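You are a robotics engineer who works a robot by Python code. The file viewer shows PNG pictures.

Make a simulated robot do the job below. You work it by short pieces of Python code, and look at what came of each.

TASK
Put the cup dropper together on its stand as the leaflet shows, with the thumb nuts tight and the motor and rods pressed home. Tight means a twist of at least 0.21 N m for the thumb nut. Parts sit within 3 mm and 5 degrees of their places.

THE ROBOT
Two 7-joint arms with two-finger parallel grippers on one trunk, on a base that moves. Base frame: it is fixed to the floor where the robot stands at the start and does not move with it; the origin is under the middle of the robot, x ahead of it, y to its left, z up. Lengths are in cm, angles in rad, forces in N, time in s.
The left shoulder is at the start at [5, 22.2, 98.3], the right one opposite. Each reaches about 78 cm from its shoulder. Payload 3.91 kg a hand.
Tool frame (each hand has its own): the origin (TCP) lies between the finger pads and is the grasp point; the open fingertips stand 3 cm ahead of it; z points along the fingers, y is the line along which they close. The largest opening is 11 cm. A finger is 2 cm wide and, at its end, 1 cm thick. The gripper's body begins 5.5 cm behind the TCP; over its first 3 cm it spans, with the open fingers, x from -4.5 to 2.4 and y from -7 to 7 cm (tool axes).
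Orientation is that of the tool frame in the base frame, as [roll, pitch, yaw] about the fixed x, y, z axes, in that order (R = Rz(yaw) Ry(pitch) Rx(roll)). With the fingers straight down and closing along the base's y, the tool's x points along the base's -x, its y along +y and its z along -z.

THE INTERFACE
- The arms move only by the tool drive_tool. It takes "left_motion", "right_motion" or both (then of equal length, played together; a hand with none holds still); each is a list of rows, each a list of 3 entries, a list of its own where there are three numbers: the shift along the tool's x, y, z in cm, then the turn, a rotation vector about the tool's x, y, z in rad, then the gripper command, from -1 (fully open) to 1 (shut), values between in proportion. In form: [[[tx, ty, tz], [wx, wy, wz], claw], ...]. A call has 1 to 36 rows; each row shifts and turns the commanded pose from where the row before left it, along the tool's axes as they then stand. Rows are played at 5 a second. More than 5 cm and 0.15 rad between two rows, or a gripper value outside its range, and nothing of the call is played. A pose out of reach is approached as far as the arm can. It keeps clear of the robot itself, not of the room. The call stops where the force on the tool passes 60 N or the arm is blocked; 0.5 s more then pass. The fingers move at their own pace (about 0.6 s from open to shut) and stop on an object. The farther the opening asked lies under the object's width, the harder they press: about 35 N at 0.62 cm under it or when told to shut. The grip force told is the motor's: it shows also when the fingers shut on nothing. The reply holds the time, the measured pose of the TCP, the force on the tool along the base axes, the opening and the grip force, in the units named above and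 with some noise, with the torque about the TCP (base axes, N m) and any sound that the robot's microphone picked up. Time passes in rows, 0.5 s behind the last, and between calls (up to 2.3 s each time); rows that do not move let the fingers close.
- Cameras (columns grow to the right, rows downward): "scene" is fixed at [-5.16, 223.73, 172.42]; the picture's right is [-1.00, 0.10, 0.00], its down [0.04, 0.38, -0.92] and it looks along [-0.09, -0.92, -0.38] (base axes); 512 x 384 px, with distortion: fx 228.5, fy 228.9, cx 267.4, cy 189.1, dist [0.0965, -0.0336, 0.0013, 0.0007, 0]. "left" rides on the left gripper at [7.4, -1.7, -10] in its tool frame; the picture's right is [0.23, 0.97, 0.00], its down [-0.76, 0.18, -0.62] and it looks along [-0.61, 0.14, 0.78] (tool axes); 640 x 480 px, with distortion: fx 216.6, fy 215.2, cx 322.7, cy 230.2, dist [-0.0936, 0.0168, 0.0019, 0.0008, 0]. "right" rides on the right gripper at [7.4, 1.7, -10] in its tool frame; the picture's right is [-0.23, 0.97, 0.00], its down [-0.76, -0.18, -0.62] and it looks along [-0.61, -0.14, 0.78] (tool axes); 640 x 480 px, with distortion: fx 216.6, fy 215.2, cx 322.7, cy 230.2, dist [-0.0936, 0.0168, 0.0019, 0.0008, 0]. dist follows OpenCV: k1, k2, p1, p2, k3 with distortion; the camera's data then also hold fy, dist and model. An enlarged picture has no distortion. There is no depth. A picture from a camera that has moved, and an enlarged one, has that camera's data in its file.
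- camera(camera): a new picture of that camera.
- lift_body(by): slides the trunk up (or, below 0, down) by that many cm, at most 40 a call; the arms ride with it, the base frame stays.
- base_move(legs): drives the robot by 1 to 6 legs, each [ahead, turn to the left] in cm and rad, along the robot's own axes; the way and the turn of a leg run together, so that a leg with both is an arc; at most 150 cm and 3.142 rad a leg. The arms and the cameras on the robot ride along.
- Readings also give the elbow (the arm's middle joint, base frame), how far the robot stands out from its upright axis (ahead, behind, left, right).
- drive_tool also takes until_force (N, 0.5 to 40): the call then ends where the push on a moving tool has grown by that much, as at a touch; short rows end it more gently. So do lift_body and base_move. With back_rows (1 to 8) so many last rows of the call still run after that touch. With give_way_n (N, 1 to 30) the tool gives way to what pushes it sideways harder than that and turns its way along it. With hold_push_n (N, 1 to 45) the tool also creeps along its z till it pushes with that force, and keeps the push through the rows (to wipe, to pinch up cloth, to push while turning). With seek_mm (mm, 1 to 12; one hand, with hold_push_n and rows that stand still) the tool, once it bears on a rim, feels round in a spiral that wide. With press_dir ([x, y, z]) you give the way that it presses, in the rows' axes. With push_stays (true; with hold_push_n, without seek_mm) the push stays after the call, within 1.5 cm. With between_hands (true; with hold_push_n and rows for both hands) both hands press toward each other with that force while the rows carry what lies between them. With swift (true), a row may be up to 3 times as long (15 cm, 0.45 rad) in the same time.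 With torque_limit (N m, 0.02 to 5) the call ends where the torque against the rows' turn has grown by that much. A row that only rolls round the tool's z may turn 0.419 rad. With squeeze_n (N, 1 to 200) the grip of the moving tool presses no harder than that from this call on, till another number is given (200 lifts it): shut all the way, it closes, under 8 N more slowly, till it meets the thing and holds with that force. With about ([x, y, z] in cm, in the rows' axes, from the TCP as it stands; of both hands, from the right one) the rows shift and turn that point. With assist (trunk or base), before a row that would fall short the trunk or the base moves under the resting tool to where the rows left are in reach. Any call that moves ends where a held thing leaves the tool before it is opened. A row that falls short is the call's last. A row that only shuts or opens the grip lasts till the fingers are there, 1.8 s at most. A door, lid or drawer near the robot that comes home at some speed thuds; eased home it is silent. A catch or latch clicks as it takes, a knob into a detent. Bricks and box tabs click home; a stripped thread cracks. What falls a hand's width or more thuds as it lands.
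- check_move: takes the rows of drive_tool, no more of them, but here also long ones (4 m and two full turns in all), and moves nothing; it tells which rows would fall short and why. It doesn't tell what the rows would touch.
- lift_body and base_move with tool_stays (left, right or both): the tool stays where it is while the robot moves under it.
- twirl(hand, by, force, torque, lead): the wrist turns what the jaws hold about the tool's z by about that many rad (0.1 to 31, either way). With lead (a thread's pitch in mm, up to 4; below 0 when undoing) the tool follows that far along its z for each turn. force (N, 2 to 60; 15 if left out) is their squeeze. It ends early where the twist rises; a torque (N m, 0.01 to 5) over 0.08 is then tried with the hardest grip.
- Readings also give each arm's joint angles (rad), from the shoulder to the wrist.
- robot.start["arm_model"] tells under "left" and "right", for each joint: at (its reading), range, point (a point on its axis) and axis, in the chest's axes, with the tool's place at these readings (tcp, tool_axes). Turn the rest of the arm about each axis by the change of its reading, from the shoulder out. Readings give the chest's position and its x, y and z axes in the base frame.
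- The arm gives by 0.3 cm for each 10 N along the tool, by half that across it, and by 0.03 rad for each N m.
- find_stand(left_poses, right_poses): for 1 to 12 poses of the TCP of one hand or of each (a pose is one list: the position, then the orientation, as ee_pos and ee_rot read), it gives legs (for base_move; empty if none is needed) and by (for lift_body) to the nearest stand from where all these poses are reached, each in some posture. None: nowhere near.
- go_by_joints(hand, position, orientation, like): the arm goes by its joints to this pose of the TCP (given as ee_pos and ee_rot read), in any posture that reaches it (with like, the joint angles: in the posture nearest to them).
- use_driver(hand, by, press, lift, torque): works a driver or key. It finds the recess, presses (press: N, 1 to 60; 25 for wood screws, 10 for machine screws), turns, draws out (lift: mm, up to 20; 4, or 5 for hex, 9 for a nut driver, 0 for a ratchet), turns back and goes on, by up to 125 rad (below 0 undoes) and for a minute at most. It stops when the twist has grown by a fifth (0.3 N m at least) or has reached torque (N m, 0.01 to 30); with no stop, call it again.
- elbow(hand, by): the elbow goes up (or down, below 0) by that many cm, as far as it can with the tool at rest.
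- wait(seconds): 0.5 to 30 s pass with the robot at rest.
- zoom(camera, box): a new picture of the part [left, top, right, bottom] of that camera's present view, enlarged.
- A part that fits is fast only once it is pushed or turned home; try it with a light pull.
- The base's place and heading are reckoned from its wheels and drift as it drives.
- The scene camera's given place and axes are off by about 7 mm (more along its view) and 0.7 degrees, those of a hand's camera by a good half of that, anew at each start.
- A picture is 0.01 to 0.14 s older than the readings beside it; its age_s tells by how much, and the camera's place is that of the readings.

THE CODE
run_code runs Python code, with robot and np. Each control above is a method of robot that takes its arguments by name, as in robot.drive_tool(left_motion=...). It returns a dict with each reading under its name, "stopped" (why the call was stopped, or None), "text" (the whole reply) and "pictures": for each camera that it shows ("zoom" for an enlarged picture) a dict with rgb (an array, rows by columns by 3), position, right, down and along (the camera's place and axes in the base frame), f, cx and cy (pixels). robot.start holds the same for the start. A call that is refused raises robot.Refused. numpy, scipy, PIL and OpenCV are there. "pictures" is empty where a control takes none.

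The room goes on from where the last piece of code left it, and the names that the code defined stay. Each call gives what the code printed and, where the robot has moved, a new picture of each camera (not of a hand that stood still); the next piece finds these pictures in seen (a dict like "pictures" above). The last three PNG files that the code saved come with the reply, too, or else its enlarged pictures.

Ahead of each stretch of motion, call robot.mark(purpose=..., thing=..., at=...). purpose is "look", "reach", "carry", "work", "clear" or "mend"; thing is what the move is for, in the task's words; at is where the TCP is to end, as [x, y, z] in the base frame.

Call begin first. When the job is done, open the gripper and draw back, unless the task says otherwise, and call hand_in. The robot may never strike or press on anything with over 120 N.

Request:
begin()

```text
The code runs in /workdir/runs/start0.
time: 0.0
left_ee_pos: [40.55, 22.87, 109.31]
left_ee_rot: [-3.141, 0.0, 3.141]
left_wrist_force: [0.0, -0.2, 0.3]
left_ft_torque: [-0.01, 0.03, -0.01]
left_gripper_width: 11.01
left_grasp_force: 0.0
left_joint angles: [2.37, 0.716, -1.723, 1.443, -0.997, 2.011, -2.328]
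left_elbow: [21.7, 40.16, 114.96]
right_ee_pos: [38.65, -11.37, 114.71]
right_ee_rot: [-3.139, -0.001, -3.141]
right_wrist_force: [0.5, 0.3, -0.6]
right_ft_torque: [0.05, -0.02, -0.03]
right_gripper_width: 10.98
right_grasp_force: 0.1
right_joint angles: [2.463, 0.382, -1.712, 1.236, -0.822, 2.011, -2.175]
right_elbow: [22.87, -31.26, 120.29]
trunk travel left (down, up): [-22.5, 25.7]
robot x, y, heading: [0.2, 0.11, 0.006]
stands out: [45.4, 29.3, 46.9, 38.2]
chest position: [0.0, -0.1, 98.22]
chest axes: [[1.0, 0.0, 0.0], [0.0, 1.0, 0.0], [0.0, 0.0, 1.0]]
at 0 s; pictures: scene, right, left
```

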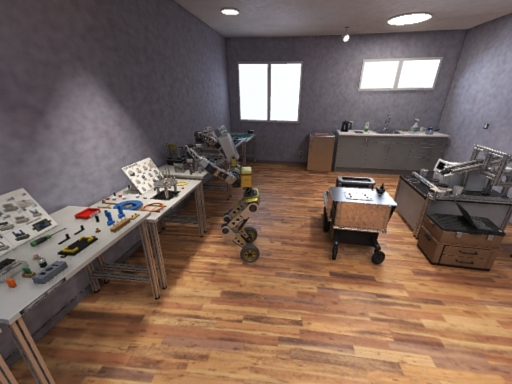

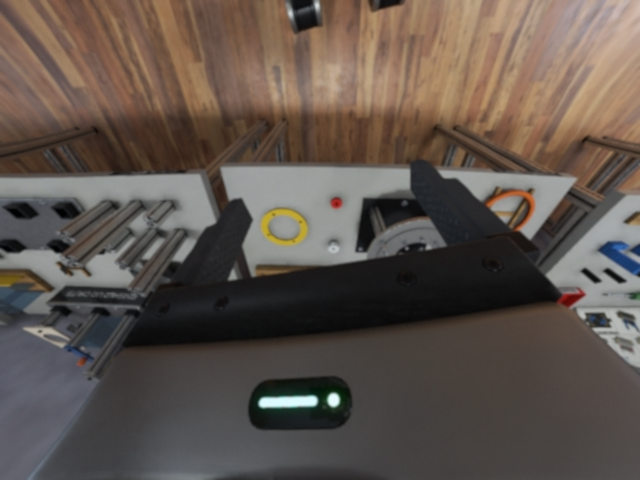

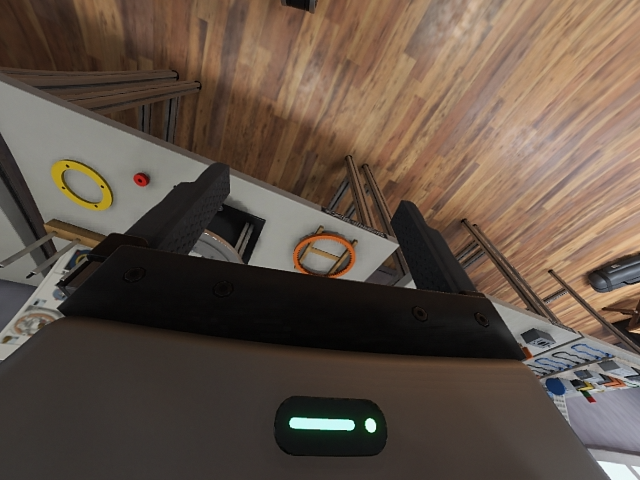

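```python
import numpy as np, cv2, json
from PIL import Image
print(robot.start.keys())
for k,v in robot.start['pictures'].items():
    print(k, {a:b for a,b in v.items() if a!='rgb'})
print(robot.start['arm_model'])
r=robot.zoom(camera='scene', box=[110,140,210,215])
print({a:b for a,b in r['pictures']['zoom'].items() if a!='rgb'}, r['pictures']['zoom']['rgb'].shape)
r=robot.zoom(camera='right', box=[220,150,420,300])
r=robot.zoom(camera='right', box=[350,150,550,300])
```

```text
dict_keys(['stopped', 'text', 'time', 'left_ee_pos', 'left_ee_rot', 'left_wrist_force', 'left_ft_torque', 'left_gripper_width', 'left_grasp_force', 'left_joint angles', 'left_elbow', 'right_ee_pos', 'right_ee_rot', 'right_wrist_force', 'right_ft_torque', 'right_gripper_width', 'right_grasp_force', 'right_joint angles', 'right_elbow', 'trunk travel left (down, up)', 'robot x, y, heading', 'stands out', 'chest position', 'chest axes', 'pictures', 'arm_model'])
scene {'position': array([ -5.16, 223.73, 172.42]), 'right': array([-0.9953,  0.0965,  0.    ]), 'down': array([ 0.0369,  0.3806, -0.924 ]), 'along': array([-0.0892, -0.9197, -0.3824]), 'f': 228.5, 'cx': 267.4, 'cy': 189.1, 'fy': 228.9, 'dist': array([ 0.0965, -0.0336,  0.0013,  0.0007,  0.    ]), 'model': 'radial', 'age_s': 0.055}
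right {'position': array([ 31.32,  -9.63, 124.73]), 'right': array([2.283e-01, 9.736e-01, 7.000e-04]), 'down': array([ 0.7613, -0.179 ,  0.6231]), 'along': array([ 0.6068, -0.1417, -0.7822]), 'f': 216.6, 'cx': 322.7, 'cy': 230.2, 'fy': 215.2, 'dist': array([-0.0936,  0.0168,  0.0019,  0.0008,  0.    ]), 'model': 'radial', 'age_s': 0.027}
left {'position': array([ 33.26,  21.23, 119.4 ]), 'right': array([-2.281e-01,  9.736e-01,  5.000e-04]), 'down': array([0.761 , 0.1779, 0.624 ]), 'along': array([ 0.6074,  0.1427, -0.7815]), 'f': 216.6, 'cx': 322.7, 'cy': 230.2, 'fy': 215.2, 'dist': array([-0.0936,  0.0168,  0.0019,  0.0008,  0.    ]), 'model': 'radial', 'age_s': 0.05}
{'left': {'at': [2.37103, 0.71524, -1.72247, 1.44356, -0.99623, 2.00992, -2.32844], 'range': [[-1.15192, 2.96706], [-0.40143, 2.56563], [-2.56563, 2.56563], [0.03491, 2.51327], [-2.86234, 2.86234], [-2.00713, 2.00713], [-3.00197, 3.00197]], 'point': [[5.0, 15.78, 0.0], [5.0, 22.22, 0.0], [9.7, 28.08, 4.84], [21.77, 40.25, 16.84], [28.41, 35.68, 21.74], [40.59, 22.81, 30.08], [40.59, 22.81, 24.58]], 'axis': [[0.0, -1.0, 0.0], [-0.7175, 0.0, 0.6966], [-0.5259, -0.6558, -0.5417], [0.6402, 0.1141, -0.7597], [-0.6222, 0.657, -0.4256], [0.7261, 0.6876, -0.0001], [-0.0002, 0.0004, 1.0]], 'slides': [False, False, False, False, False, False, False], 'tcp': [40.6, 22.81, 11.08], 'tool_axes': [[-1.0, -0.0005, -0.0002], [-0.0005, 1.0, -0.0004], [0.0002, -0.0004, -1.0]]}, 'right': {'at': [2.46214, 0.38293, -1.71199, 1.23639, -0.82153, 2.00992, -2.17398], 'range': [[-1.15192, 2.96706], [-0.40143, 2.56563], [-2.56563, 2.56563], [0.03491, 2.51327], [-2.86234, 2.86234], [-2.00713, 2.00713], [-3.00197, 3.00197]], 'point': [[5.0, -15.78, 0.0], [5.0, -22.22, 0.0], [10.2, -25.56, 6.44], [23.03, -31.51, 21.87], [28.65, -25.95,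 27.02], [38.72, -11.36, 35.34], [38.72, -11.36, 29.84]], 'axis': [[0.0, -1.0, 0.0], [0.7779, 0.0, -0.6284], [0.5829, -0.3736, 0.7215], [-0.7371, 0.1306, 0.6631], [0.5143, 0.7449, 0.425], [-0.823, 0.568, 0.0004], [-0.0005, 0.0001, -1.0]], 'slides': [False, False, False, False, False, False, False], 'tcp': [38.71, -11.36, 16.34], 'tool_axes': [[-1.0, 0.0009, 0.0005], [0.0009, 1.0, 0.0001], [-0.0005, 0.0001, -1.0]]}}
{'position': array([ -5.16, 223.73, 172.42]), 'right': array([-0.9953,  0.0965,  0.    ]), 'down': array([ 0.0369,  0.3806, -0.924 ]), 'along': array([-0.0892, -0.9197, -0.3824]), 'f': 1181.8, 'cx': 796.4, 'cy': 251.4, 'age_s': 0.055} (384, 512, 3)
at 0 s; pictures: 002_zoom.png, 003_zoom.png, 004_zoom.png
```

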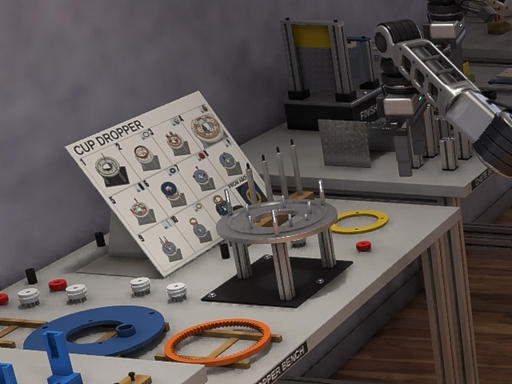

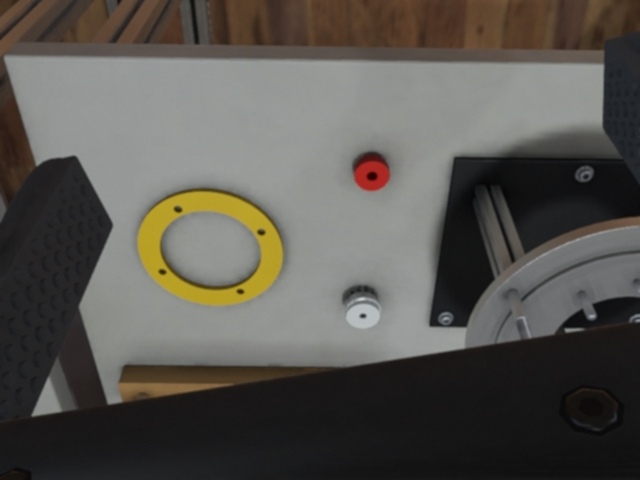

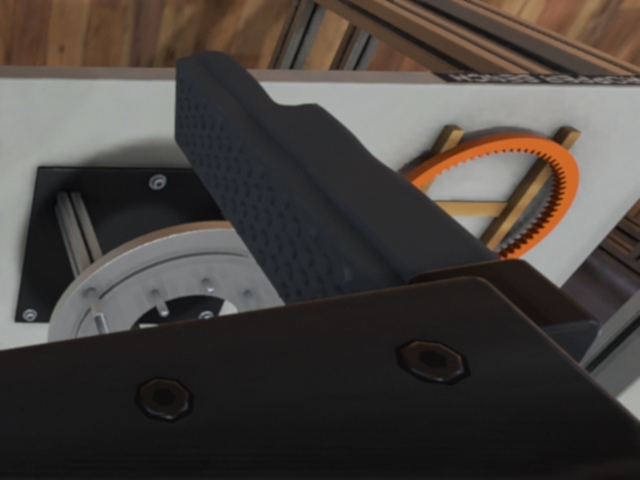

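```python
r=robot.zoom(camera='scene', box=[120,155,170,195])
r=robot.zoom(camera='scene', box=[90,180,150,225])
r=robot.zoom(camera='scene', box=[145,160,205,205])
```

```text
at 0 s; pictures: 005_zoom.png, 006_zoom.png, 007_zoom.png
```

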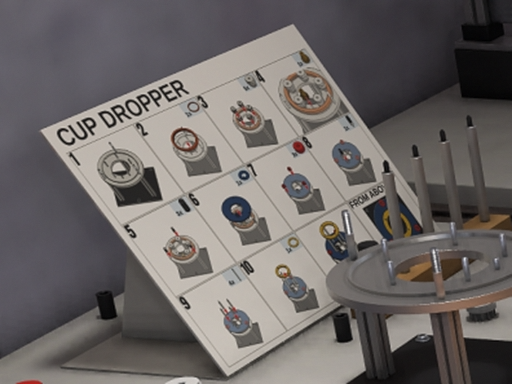

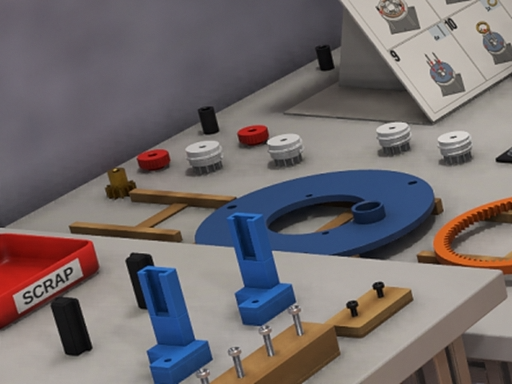

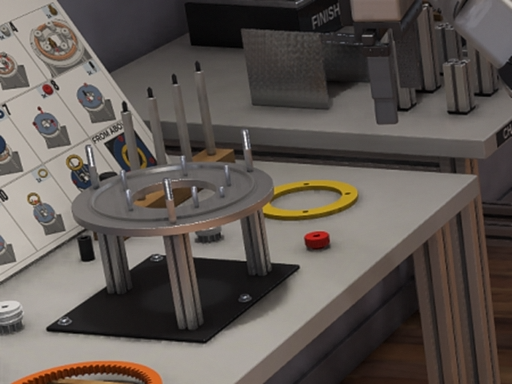

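```python
from scipy.spatial.transform import Rotation as Rot
from scipy.optimize import least_squares
np.set_printoptions(precision=3, suppress=True, linewidth=160)
def camK(c):
    return np.array([[c['f'],0,c['cx']],[0,c.get('fy',c['f']),c['cy']],[0,0,1.]]), np.array(c.get('dist',np.zeros(5)),float)
def camR(c):
    return np.array([c['right'],c['down'],c['along']],float)  # world->cam
def ray(c,uv):
    K,d=camK(c)
    p=cv2.undistortPointsIter(np.array(uv,float).reshape(-1,1,2),K,d,None,None,(cv2.TERM_CRITERIA_COUNT|cv2.TERM_CRITERIA_EPS,100,1e-9)).reshape(-1,2)
    v=np.c_[p,np.ones(len(p))]@camR(c)
    v/=np.linalg.norm(v,axis=1,keepdims=True)
    return v[0] if np.ndim(uv)==1 else v
def proj(c,P):
    K,d=camK(c)
    Q=(np.atleast_2d(np.array(P,float))-c['position'])@camR(c).T
    uv=cv2.projectPoints(Q.reshape(-1,1,3),np.zeros(3),np.zeros(3),K,d)[0].reshape(-1,2)
    return uv[0] if np.ndim(P)==1 else uv
def onz(c,uv,z):
    v=ray(c,uv); p=np.array(c['position'],float)
    if v.ndim==1: return p+v*(z-p[2])/v[2]
    return p+v*((z-p[2])/v[:,2])[:,None]
def tri(*obs):
    A=np.zeros((3,3));b=np.zeros(3)
    for c,uv in obs:
        v=ray(c,uv);M=np.eye(3)-np.outer(v,v);A+=M;b+=M@c['position']
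    P=np.linalg.solve(A,b)
    res=[np.linalg.norm(np.cross(P-c['position'],ray(c,uv))) for c,uv in obs]
    return P,np.array(res)
def Z(cam,box):
    return robot.zoom(camera=cam,box=[int(round(b)) for b in box])['pictures']['zoom']
S0=robot.start['pictures']
zs=Z('scene',[145,160,205,205]); zr=Z('right',[220,150,420,300]); zl=Z('left',[20,120,220,270])
```

```text
at 0 s; pictures: 008_zoom.png, 009_zoom.png, 010_zoom.png
```

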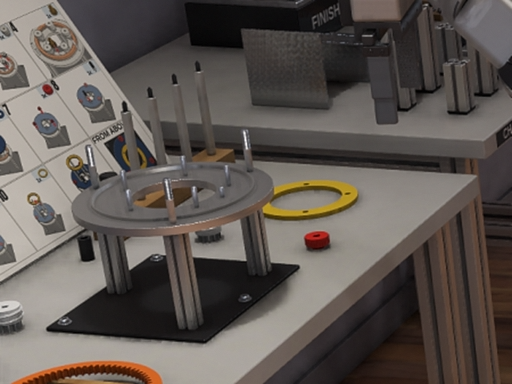

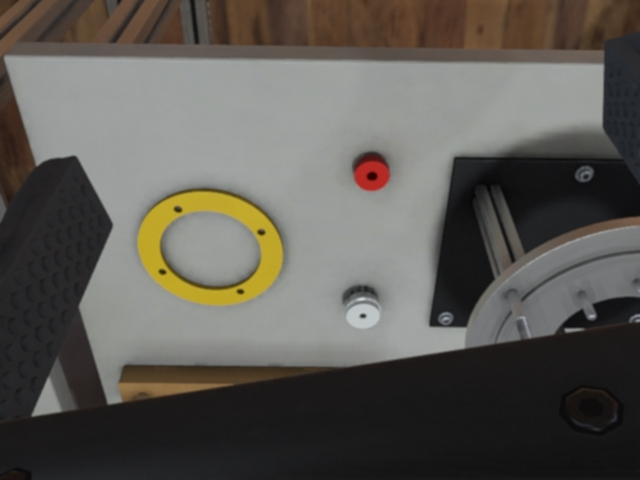

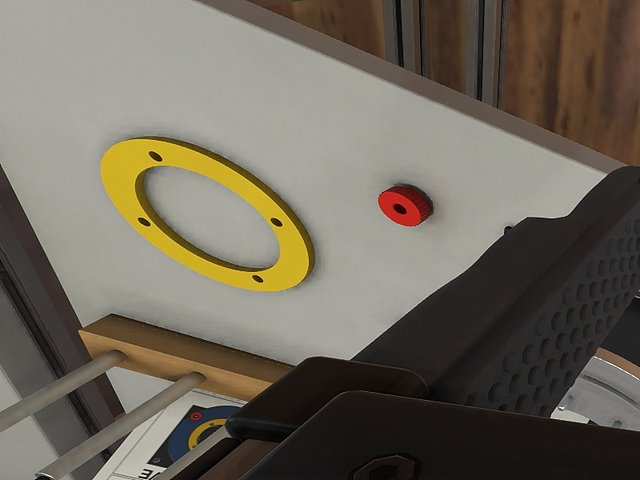

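```python
print(tri((zs,(317,235)),(zr,(372,176)),(zl,(399.5,209))))
print(tri((zr,(372,176)),(zl,(399.5,209))))
for a,b in [((178,209),(155,157)),((261,232),(276,222)),((240,292),(258,279)),((162,272),(144,222))]:
    print(tri((zr,a),(zl,b)))
zt=74
for zt in [72,75,78]:
  print(zt)
  print('table corner', onz(zr,(5,55),zt), onz(zs,(479,177),zt))
  print('plate', onz(zr,(455,157),zt), onz(zs,(299,266),zt), onz(zr,(430,326),zt), onz(zs,(205,341),zt), onz(zs,(46,329),zt))
zs2=Z('scene',[110,140,210,215])
```

```text
(array([ 61.087, -12.857,  78.732]), array([1.912, 1.285, 0.697]))
(array([ 59.824, -12.671,  78.949]), array([0.318, 0.318]))
(array([ 59.873, -29.387,  78.119]), array([0.404, 0.404]))
(array([ 63.814, -23.252,  78.028]), array([0.356, 0.356]))
(array([ 70.192, -27.259,  77.889]), array([0.365, 0.365]))
(array([ 66.204, -33.454,  77.944]), array([0.392, 0.392]))
72
table corner [ 45.601 -40.081  72.   ] [ 50.184 -52.941  72.   ]
plate [63.473 -5.457 72.   ] [ 68.095 -21.189  72.   ] [ 84.119 -10.561  72.   ] [73.58   1.397 72.   ] [93.798 -4.002 72.   ]
75
table corner [ 44.788 -38.348  75.   ] [ 48.53  -44.676  75.   ]
plate [61.643 -5.695 75.   ] [ 65.906 -13.872  75.   ] [ 81.115 -10.508  75.   ] [71.227  8.039 75.   ] [90.842  2.801 75.   ]
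78
table corner [ 43.976 -36.616  78.   ] [ 46.877 -36.411  78.   ]
plate [59.814 -5.932 78.   ] [63.718 -6.556 78.   ] [ 78.111 -10.455  78.   ] [68.875 14.681 78.   ] [87.886  9.605 78.   ]
at 0 s; pictures: 011_zoom.png
```

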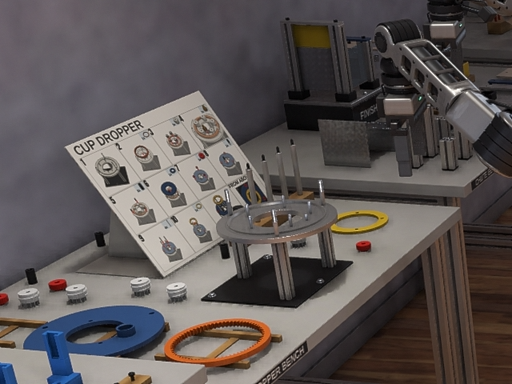

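```python
zt=77.6
zs3=Z('scene',[90,180,150,225])
off=np.array([-3.5,0,0])
for n,uv,h in [('pinion',(118,190),0.5),('nut',(153,160),.6),('nut',(253,135),.6),('gear',(204,158),1),('gear',(285,150),1),('gear',(393,138),1),('gear',(454,148),1),('spacer',(209,131),0),('spacer',(326,68),0),('blue',(320,208),1.5),('leaf corner',(432,122),0),('back edge',(200,110),0)]:
    print(n,onz(zs3,uv,zt+h)+off)
for n,uv,h in [('orange',(218,340),1.5),('spacer',(226,258),0),('rodblock',(305,195),2)]:
    print(n,onz(zs2,uv,zt+h)+off)
c=S0['right']
print('front edge', onz(c,(221,167),zt), onz(c,(574,178),zt))
print('orange', onz(c,(510,212),zt+1.5), onz(S0['left'],(324,254),zt+1.5))
print(robot.start['text'])
```

```text
pinion [122.211  13.921  78.1  ]
nut [122.355   6.328  78.2  ]
nut [114.477   0.199  78.2  ]
gear [116.399   7.239  78.6  ]
gear [108.377   5.853  78.6  ]
gear [97.61   3.576 78.6  ]
gear [89.599  7.126 78.6  ]
spacer [120.911  -2.919  77.6  ]
spacer [115.987 -21.979  77.6  ]
blue [97.253 22.826 79.1  ]
leaf corner [96.075 -3.129 77.6  ]
back edge [125.054  -9.515  77.6  ]
orange [74.126 29.848 79.1  ]
spacer [ 87.097 -12.158  77.6  ]
rodblock [ 79.931 -44.6    79.6  ]
front edge [ 44.172 -36.754  77.6  ] [65.602 48.615 77.6  ]
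orange [71.989 32.612 79.1  ] [72.303 30.746 79.1  ]
time: 0.0
left_ee_pos: [40.55, 22.87, 109.31]
left_ee_rot: [-3.141, 0.0, 3.141]
left_wrist_force: [0.0, -0.2, 0.3]
left_ft_torque: [-0.01, 0.03, -0.01]
left_gripper_width: 11.01
left_grasp_force: 0.0
left_joint angles: [2.37, 0.716, -1.723, 1.443, -0.997, 2.011, -2.328]
left_elbow: [21.7, 40.16, 114.96]
right_ee_pos: [38.65, -11.37, 114.71]
right_ee_rot: [-3.139, -0.001, -3.141]
right_wrist_force: [0.5, 0.3, -0.6]
right_ft_torque: [0.05, -0.02, -0.03]
right_gripper_width: 10.98
right_grasp_force: 0.1
right_joint angles: [2.463, 0.382, -1.712, 1.236, -0.822, 2.011, -2.175]
right_elbow: [22.87, -31.26, 120.29]
trunk travel left (down, up): [-22.5, 25.7]
robot x, y, heading: [0.2, 0.11, 0.006]
stands out: [45.4, 29.3, 46.9, 38.2]
chest position: [0.0, -0.1, 98.22]
chest axes: [[1.0, 0.0, 0.0], [0.0, 1.0, 0.0], [0.0, 0.0, 1.0]]
at 0 s; pictures: 012_zoom.png
```

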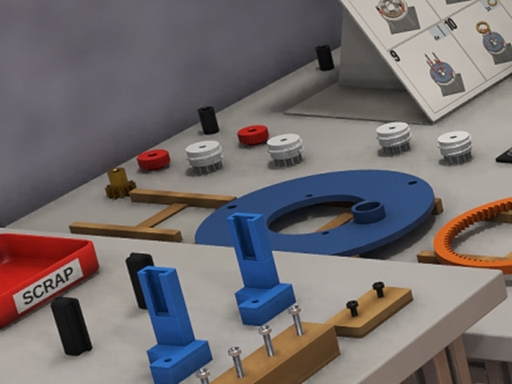

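```python
a=Z('scene',[160,110,320,280]); b=Z('scene',[60,170,240,310]); c=Z('right',[180,0,500,170])
```

```text
at 0 s; pictures: 013_zoom.png, 014_zoom.png, 015_zoom.png
```

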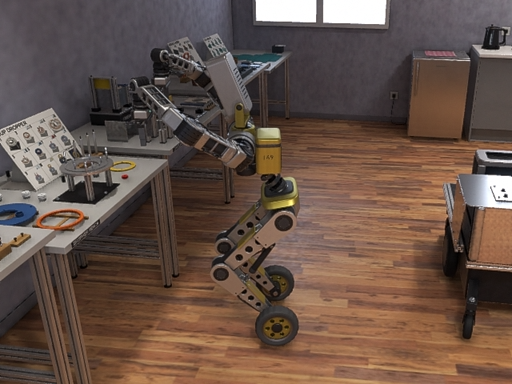

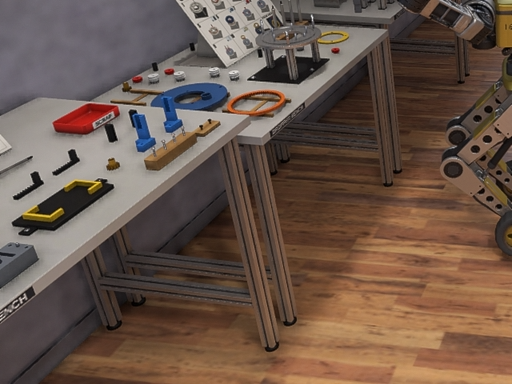

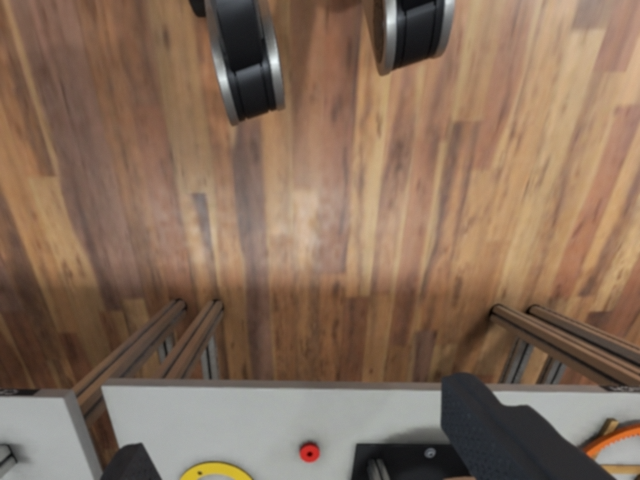

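```python
import time
a=Z('scene',[205,125,285,205]); b=Z('scene',[205,190,285,270])
def ony(c,uv,y):
    v=ray(c,uv); p=np.array(c['position'],float); return p+v*(y-p[1])/v[1]
zrob=(a,b)
```

```text
at 0 s; pictures: 016_zoom.png, 017_zoom.png
```

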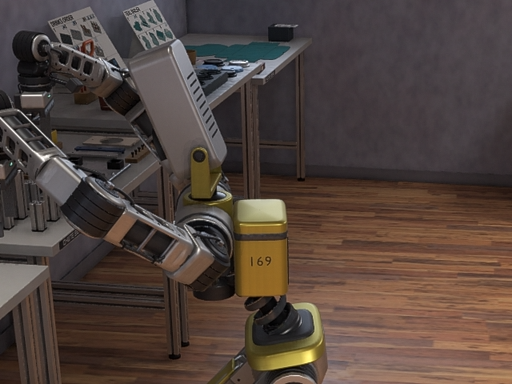

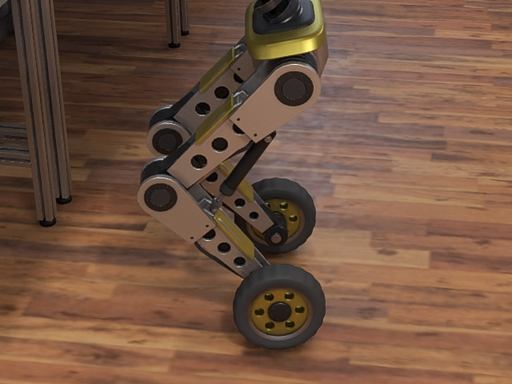

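```python
a,b=zrob
print('wheel',ony(b,(279,312),22),'knee',ony(b,(160,196),19),'hip',ony(b,(293,89),19),'pelvis front',ony(b,(248,45),13), 'thigh top', ony(b,(243,95),16),ony(b,(195,143),16))
print('chest box',ony(a,(236,296),15),ony(a,(287,296),15),'mid',ony(a,(178,215),0),ony(a,(195,295),0),'head',ony(a,(130,58),10),ony(a,(172,180),10))
TH=-0.246
U=np.array([np.cos(TH),np.sin(TH),0]);V=np.array([-np.sin(TH),np.cos(TH),0]);EZ=np.array([0,0,1.])
def uv2w(u,v,z=0): return u*U+v*V+z*EZ
def w2uv(p): p=np.array(p); return np.array([p@U,p@V,p[2]])
def Rtool(yaw=0,tilt=0):
    # fingers down, camera side toward the robot; heading yaw (base frame); tilt: fingers lean forward
    return Rot.from_euler('z',yaw).as_matrix()@Rot.from_euler('y',-tilt).as_matrix()@np.diag([-1.,1,-1])
def eul(R): return Rot.from_matrix(R).as_euler('xyz')
def pose6(p,R): return [float(x) for x in list(p)+list(eul(R))]
for tilt in [0,0.5,0.8]:
    for n,p in [('pinion',(122.2,13.9,79)),('spacer',(116,-22,79))]:
        try:
            r=robot.find_stand(left_poses=[pose6(p,Rtool(TH,tilt))])
            print(tilt,n,r['text'])
        except robot.Refused as e: print(e)
```

```text
wheel [-5.802 22.    13.527] knee [18.396 19.    43.135] hip [-10.317  19.     67.104] pelvis front [-1.405 13.    74.701] thigh top [ 0.031 16.    64.679] [10.565 16.    53.82 ]
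chest box [ 0.4   15.    89.113] [-9.88  15.    88.714] mid [ 12.05    0.    101.827] [ 9.569  0.    83.699] head [ 18.261  10.    136.161] [ 11.993  10.    112.229]
0 pinion legs: None
by: None
0 spacer legs: None
by: None
0.5 pinion legs: [[0.0, 0.38], [40.39, 0.0], [0.0, -1.428]]
by: 0.0
0.5 spacer legs: [[0.0, 0.197], [38.24, 0.0], [0.0, -1.768]]
by: -10.0
0.8 pinion legs: [[0.0, 0.38], [40.39, 0.0], [0.0, -1.428]]
by: 0.0
0.8 spacer legs: [[0.0, 0.197], [38.24, 0.0], [0.0, -1.768]]
by: -10.0
at 0 s; pictures: scene
```

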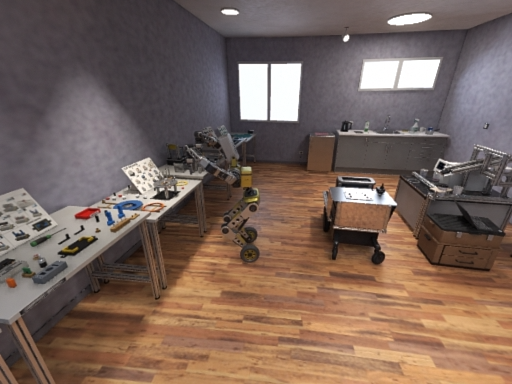

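```python
def simlegs(p,legs):
    x,y,h=p
    for L,a in legs:
        if abs(a)<1e-6: x+=L*np.cos(h);y+=L*np.sin(h)
        else:
            x+=L/a*(np.sin(h+a)-np.sin(h)); y-=L/a*(np.cos(h+a)-np.cos(h)); h+=a
    return np.array([x,y,h])
p0=robot.start['robot x, y, heading']; tgt=uv2w(28,19)
f=lambda q: simlegs(p0,[[6,q[0]],[q[1],0],[6,TH-p0[2]-q[0]]])[:2]-tgt[:2]
q=least_squares(f,[0.3,20]).x
legs=[[6,float(q[0])],[float(q[1]),0],[6,float(TH-p0[2]-q[0])]]
print(legs,tgt)
robot.mark(purpose='reach',thing='ring gear and stand on the bench',at=[76.5,19.3,109.3])
last=robot.base_move(legs=legs)
print(last['text'])
```

```text
[[6, 0.44156018324236734], [22.112363827365467, 0], [6, -0.6935601832423673]] [31.784 11.609  0.   ]
time: 5.0
left_ee_pos: [77.32, 23.95, 109.35]
left_ee_rot: [-3.14, 0.0, 2.899]
left_wrist_force: [-0.3, -0.3, 0.1]
left_ft_torque: [0.03, 0.04, -0.01]
left_gripper_width: 11.01
left_grasp_force: 0.0
left_joint angles: [2.368, 0.716, -1.721, 1.443, -0.998, 2.011, -2.328]
left_elbow: [63.43, 45.29, 115.25]
right_ee_pos: [67.26, -8.67, 114.68]
right_ee_rot: [-3.14, 0.0, 2.895]
right_wrist_force: [0.4, 1.2, 0.5]
right_ft_torque: [0.0, 0.0, 0.0]
right_gripper_width: 10.98
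right_grasp_force: 0.0
right_joint angles: [2.461, 0.382, -1.709, 1.236, -0.822, 2.011, -2.173]
right_elbow: [46.93, -24.44, 120.17]
trunk travel left (down, up): [-22.5, 25.7]
robot x, y, heading: [32.25, 11.84, -0.248]
stands out: [45.4, 29.3, 46.9, 38.2]
chest position: [32.47, 11.72, 98.26]
chest axes: [[0.9698, -0.2439, -0.0001], [0.2439, 0.9698, -0.0002], [0.0001, 0.0002, 1.0]]
at 5 s; pictures: scene, right, left
```

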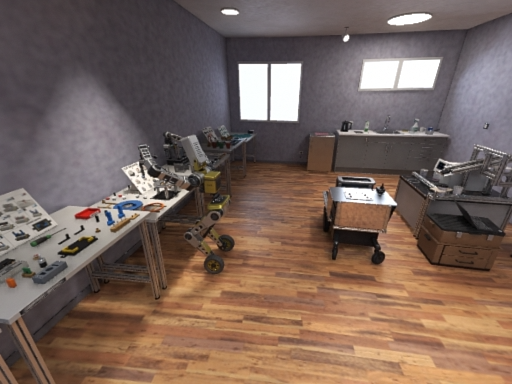

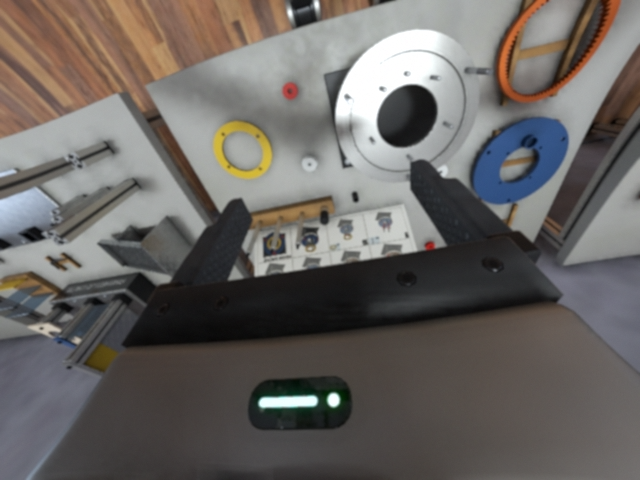

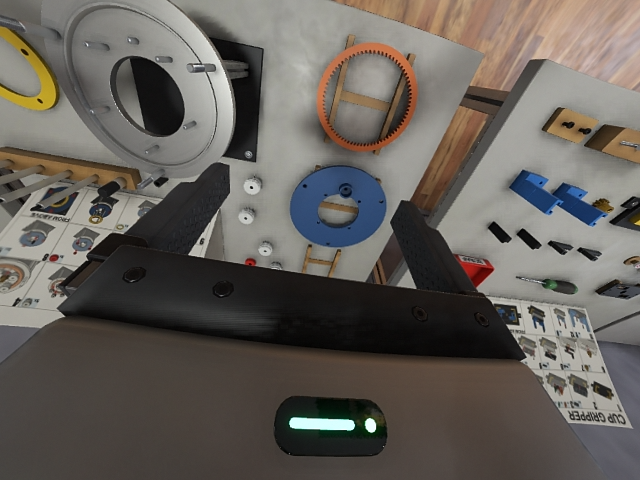

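```python
import pickle,os
def save(name,img): Image.fromarray(np.ascontiguousarray(img)).save(name)
def mosaic(cam,box,scale=5):
    # stitched undistorted picture of a box of the camera's view
    x0,y0,x1,y1=box; w=640/scale*0.8; h=480/scale*0.8
    nx=max(1,int(np.ceil((x1-x0)/w))); ny=max(1,int(np.ceil((y1-y0)/h)))
    W,H=(640,480)
    tiles=[]
    for j in range(ny):
        for i in range(nx):
            cx=x0+(i+.5)*(x1-x0)/nx; cy=y0+(j+.5)*(y1-y0)/ny
            bw,bh=W/scale,H/scale
            cx=np.clip(cx,bw/2,W-bw/2); cy=np.clip(cy,bh/2,H-bh/2)
            tiles.append(Z(cam,[cx-bw/2,cy-bh/2,cx+bw/2,cy+bh/2]))
    return tiles
a=Z('left',[0,170,140,320]); b=Z('right',[240,190,420,290])
save('a.png',a['rgb'][::-1,::-1]); save('b.png',b['rgb'][::-1,::-1])
print({k:v for k,v in a.items() if k!='rgb'}); print({k:v for k,v in seen['left'].items() if k!='rgb'})
```

```text
{'position': array([ 69.85,  24.02, 119.32]), 'right': array([ 0.016,  1.   , -0.001]), 'down': array([ 0.782, -0.012,  0.624]), 'along': array([ 0.624, -0.01 , -0.782]), 'f': 598.9, 'cx': 1060.1, 'cy': 197.1, 'age_s': 0.026}
{'position': array([ 69.85,  24.02, 119.32]), 'right': array([ 0.016,  1.   , -0.001]), 'down': array([ 0.782, -0.012,  0.624]), 'along': array([ 0.624, -0.01 , -0.782]), 'f': 216.6, 'cx': 322.7, 'cy': 230.2, 'fy': 215.2, 'dist': array([-0.094,  0.017,  0.002,  0.001,  0.   ]), 'model': 'radial', 'age_s': 0.026}
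at 5 s; pictures: a.png, b.png
```

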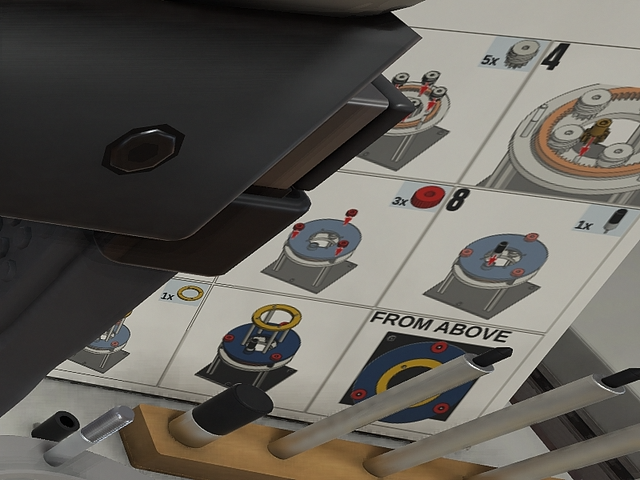

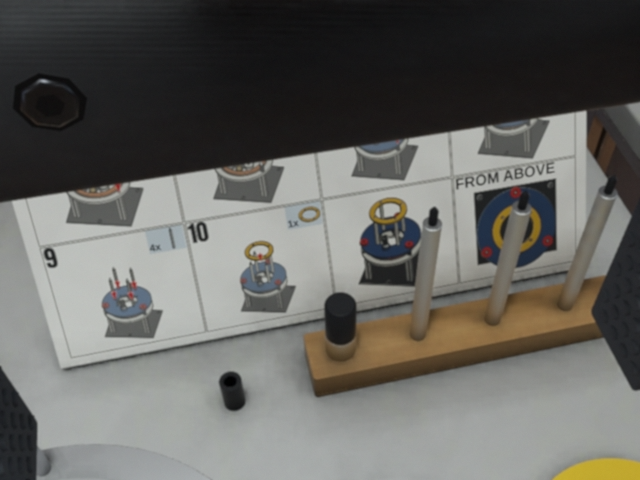

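```python
def stitch(tiles,f=None):
    f=f or np.median([t['f'] for t in tiles])
    # bounds in normalised coords
    xs=[];ys=[]
    for t in tiles:
        h,w=t['rgb'].shape[:2]
        xs+=[(0-t['cx'])/t['f'],(w-1-t['cx'])/t['f']]; ys+=[(0-t['cy'])/t['f'],(h-1-t['cy'])/t['f']]
    cx=-np.floor(min(xs)*f); cy=-np.floor(min(ys)*f); W=int(max(xs)*f+cx)+1; H=int(max(ys)*f+cy)+1
    acc=np.zeros((H,W,3),np.float32); wt=np.zeros((H,W),np.float32)
    for t in tiles:
        h,w=t['rgb'].shape[:2]; s=f/t['f']
        M=np.array([[s,0,cx-s*t['cx']],[0,s,cy-s*t['cy']]])
        wy=np.minimum(np.arange(h),h-1-np.arange(h))[:,None]; wx=np.minimum(np.arange(w),w-1-np.arange(w))[None,:]
        wm=(np.minimum(wx,wy).astype(np.float32)/20).clip(0,3)**2*t['f']/f
        im=cv2.warpAffine(t['rgb'].astype(np.float32),M,(W,H),flags=cv2.INTER_CUBIC,borderMode=cv2.BORDER_REPLICATE); m=cv2.warpAffine(wm.astype(np.float32),M,(W,H))
        acc+=im*m[...,None]; wt+=m
    out={k:tiles[0][k] for k in ['position','right','down','along']}
    out.update(f=float(f),cx=float(cx),cy=float(cy),rgb=(acc/np.maximum(wt,1e-6)[...,None]).clip(0,255).astype(np.uint8))
    return out
def tcp(h,r=None):
    r=r or last
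    return np.array(r[h+'_ee_pos'],float), Rot.from_euler('xyz',r[h+'_ee_rot']).as_matrix()
VW={}
def grab(name,cam,box,scale=5,f=None):
    m=stitch(mosaic(cam,box,scale),f); m['cam']=cam; VW[name]=m
    return m
mL=grab('L1','left',[0,0,440,320],4,f=900); mR=grab('R1','right',[190,0,640,290],4,f=900)
print(mL['rgb'].shape,mR['rgb'].shape)
save('a.png',mL['rgb']); save('b.png',mR['rgb'])
```

```text
(1664, 2266, 3) (1532, 2310, 3)
at 5 s; pictures: none, as the robot has not moved
```

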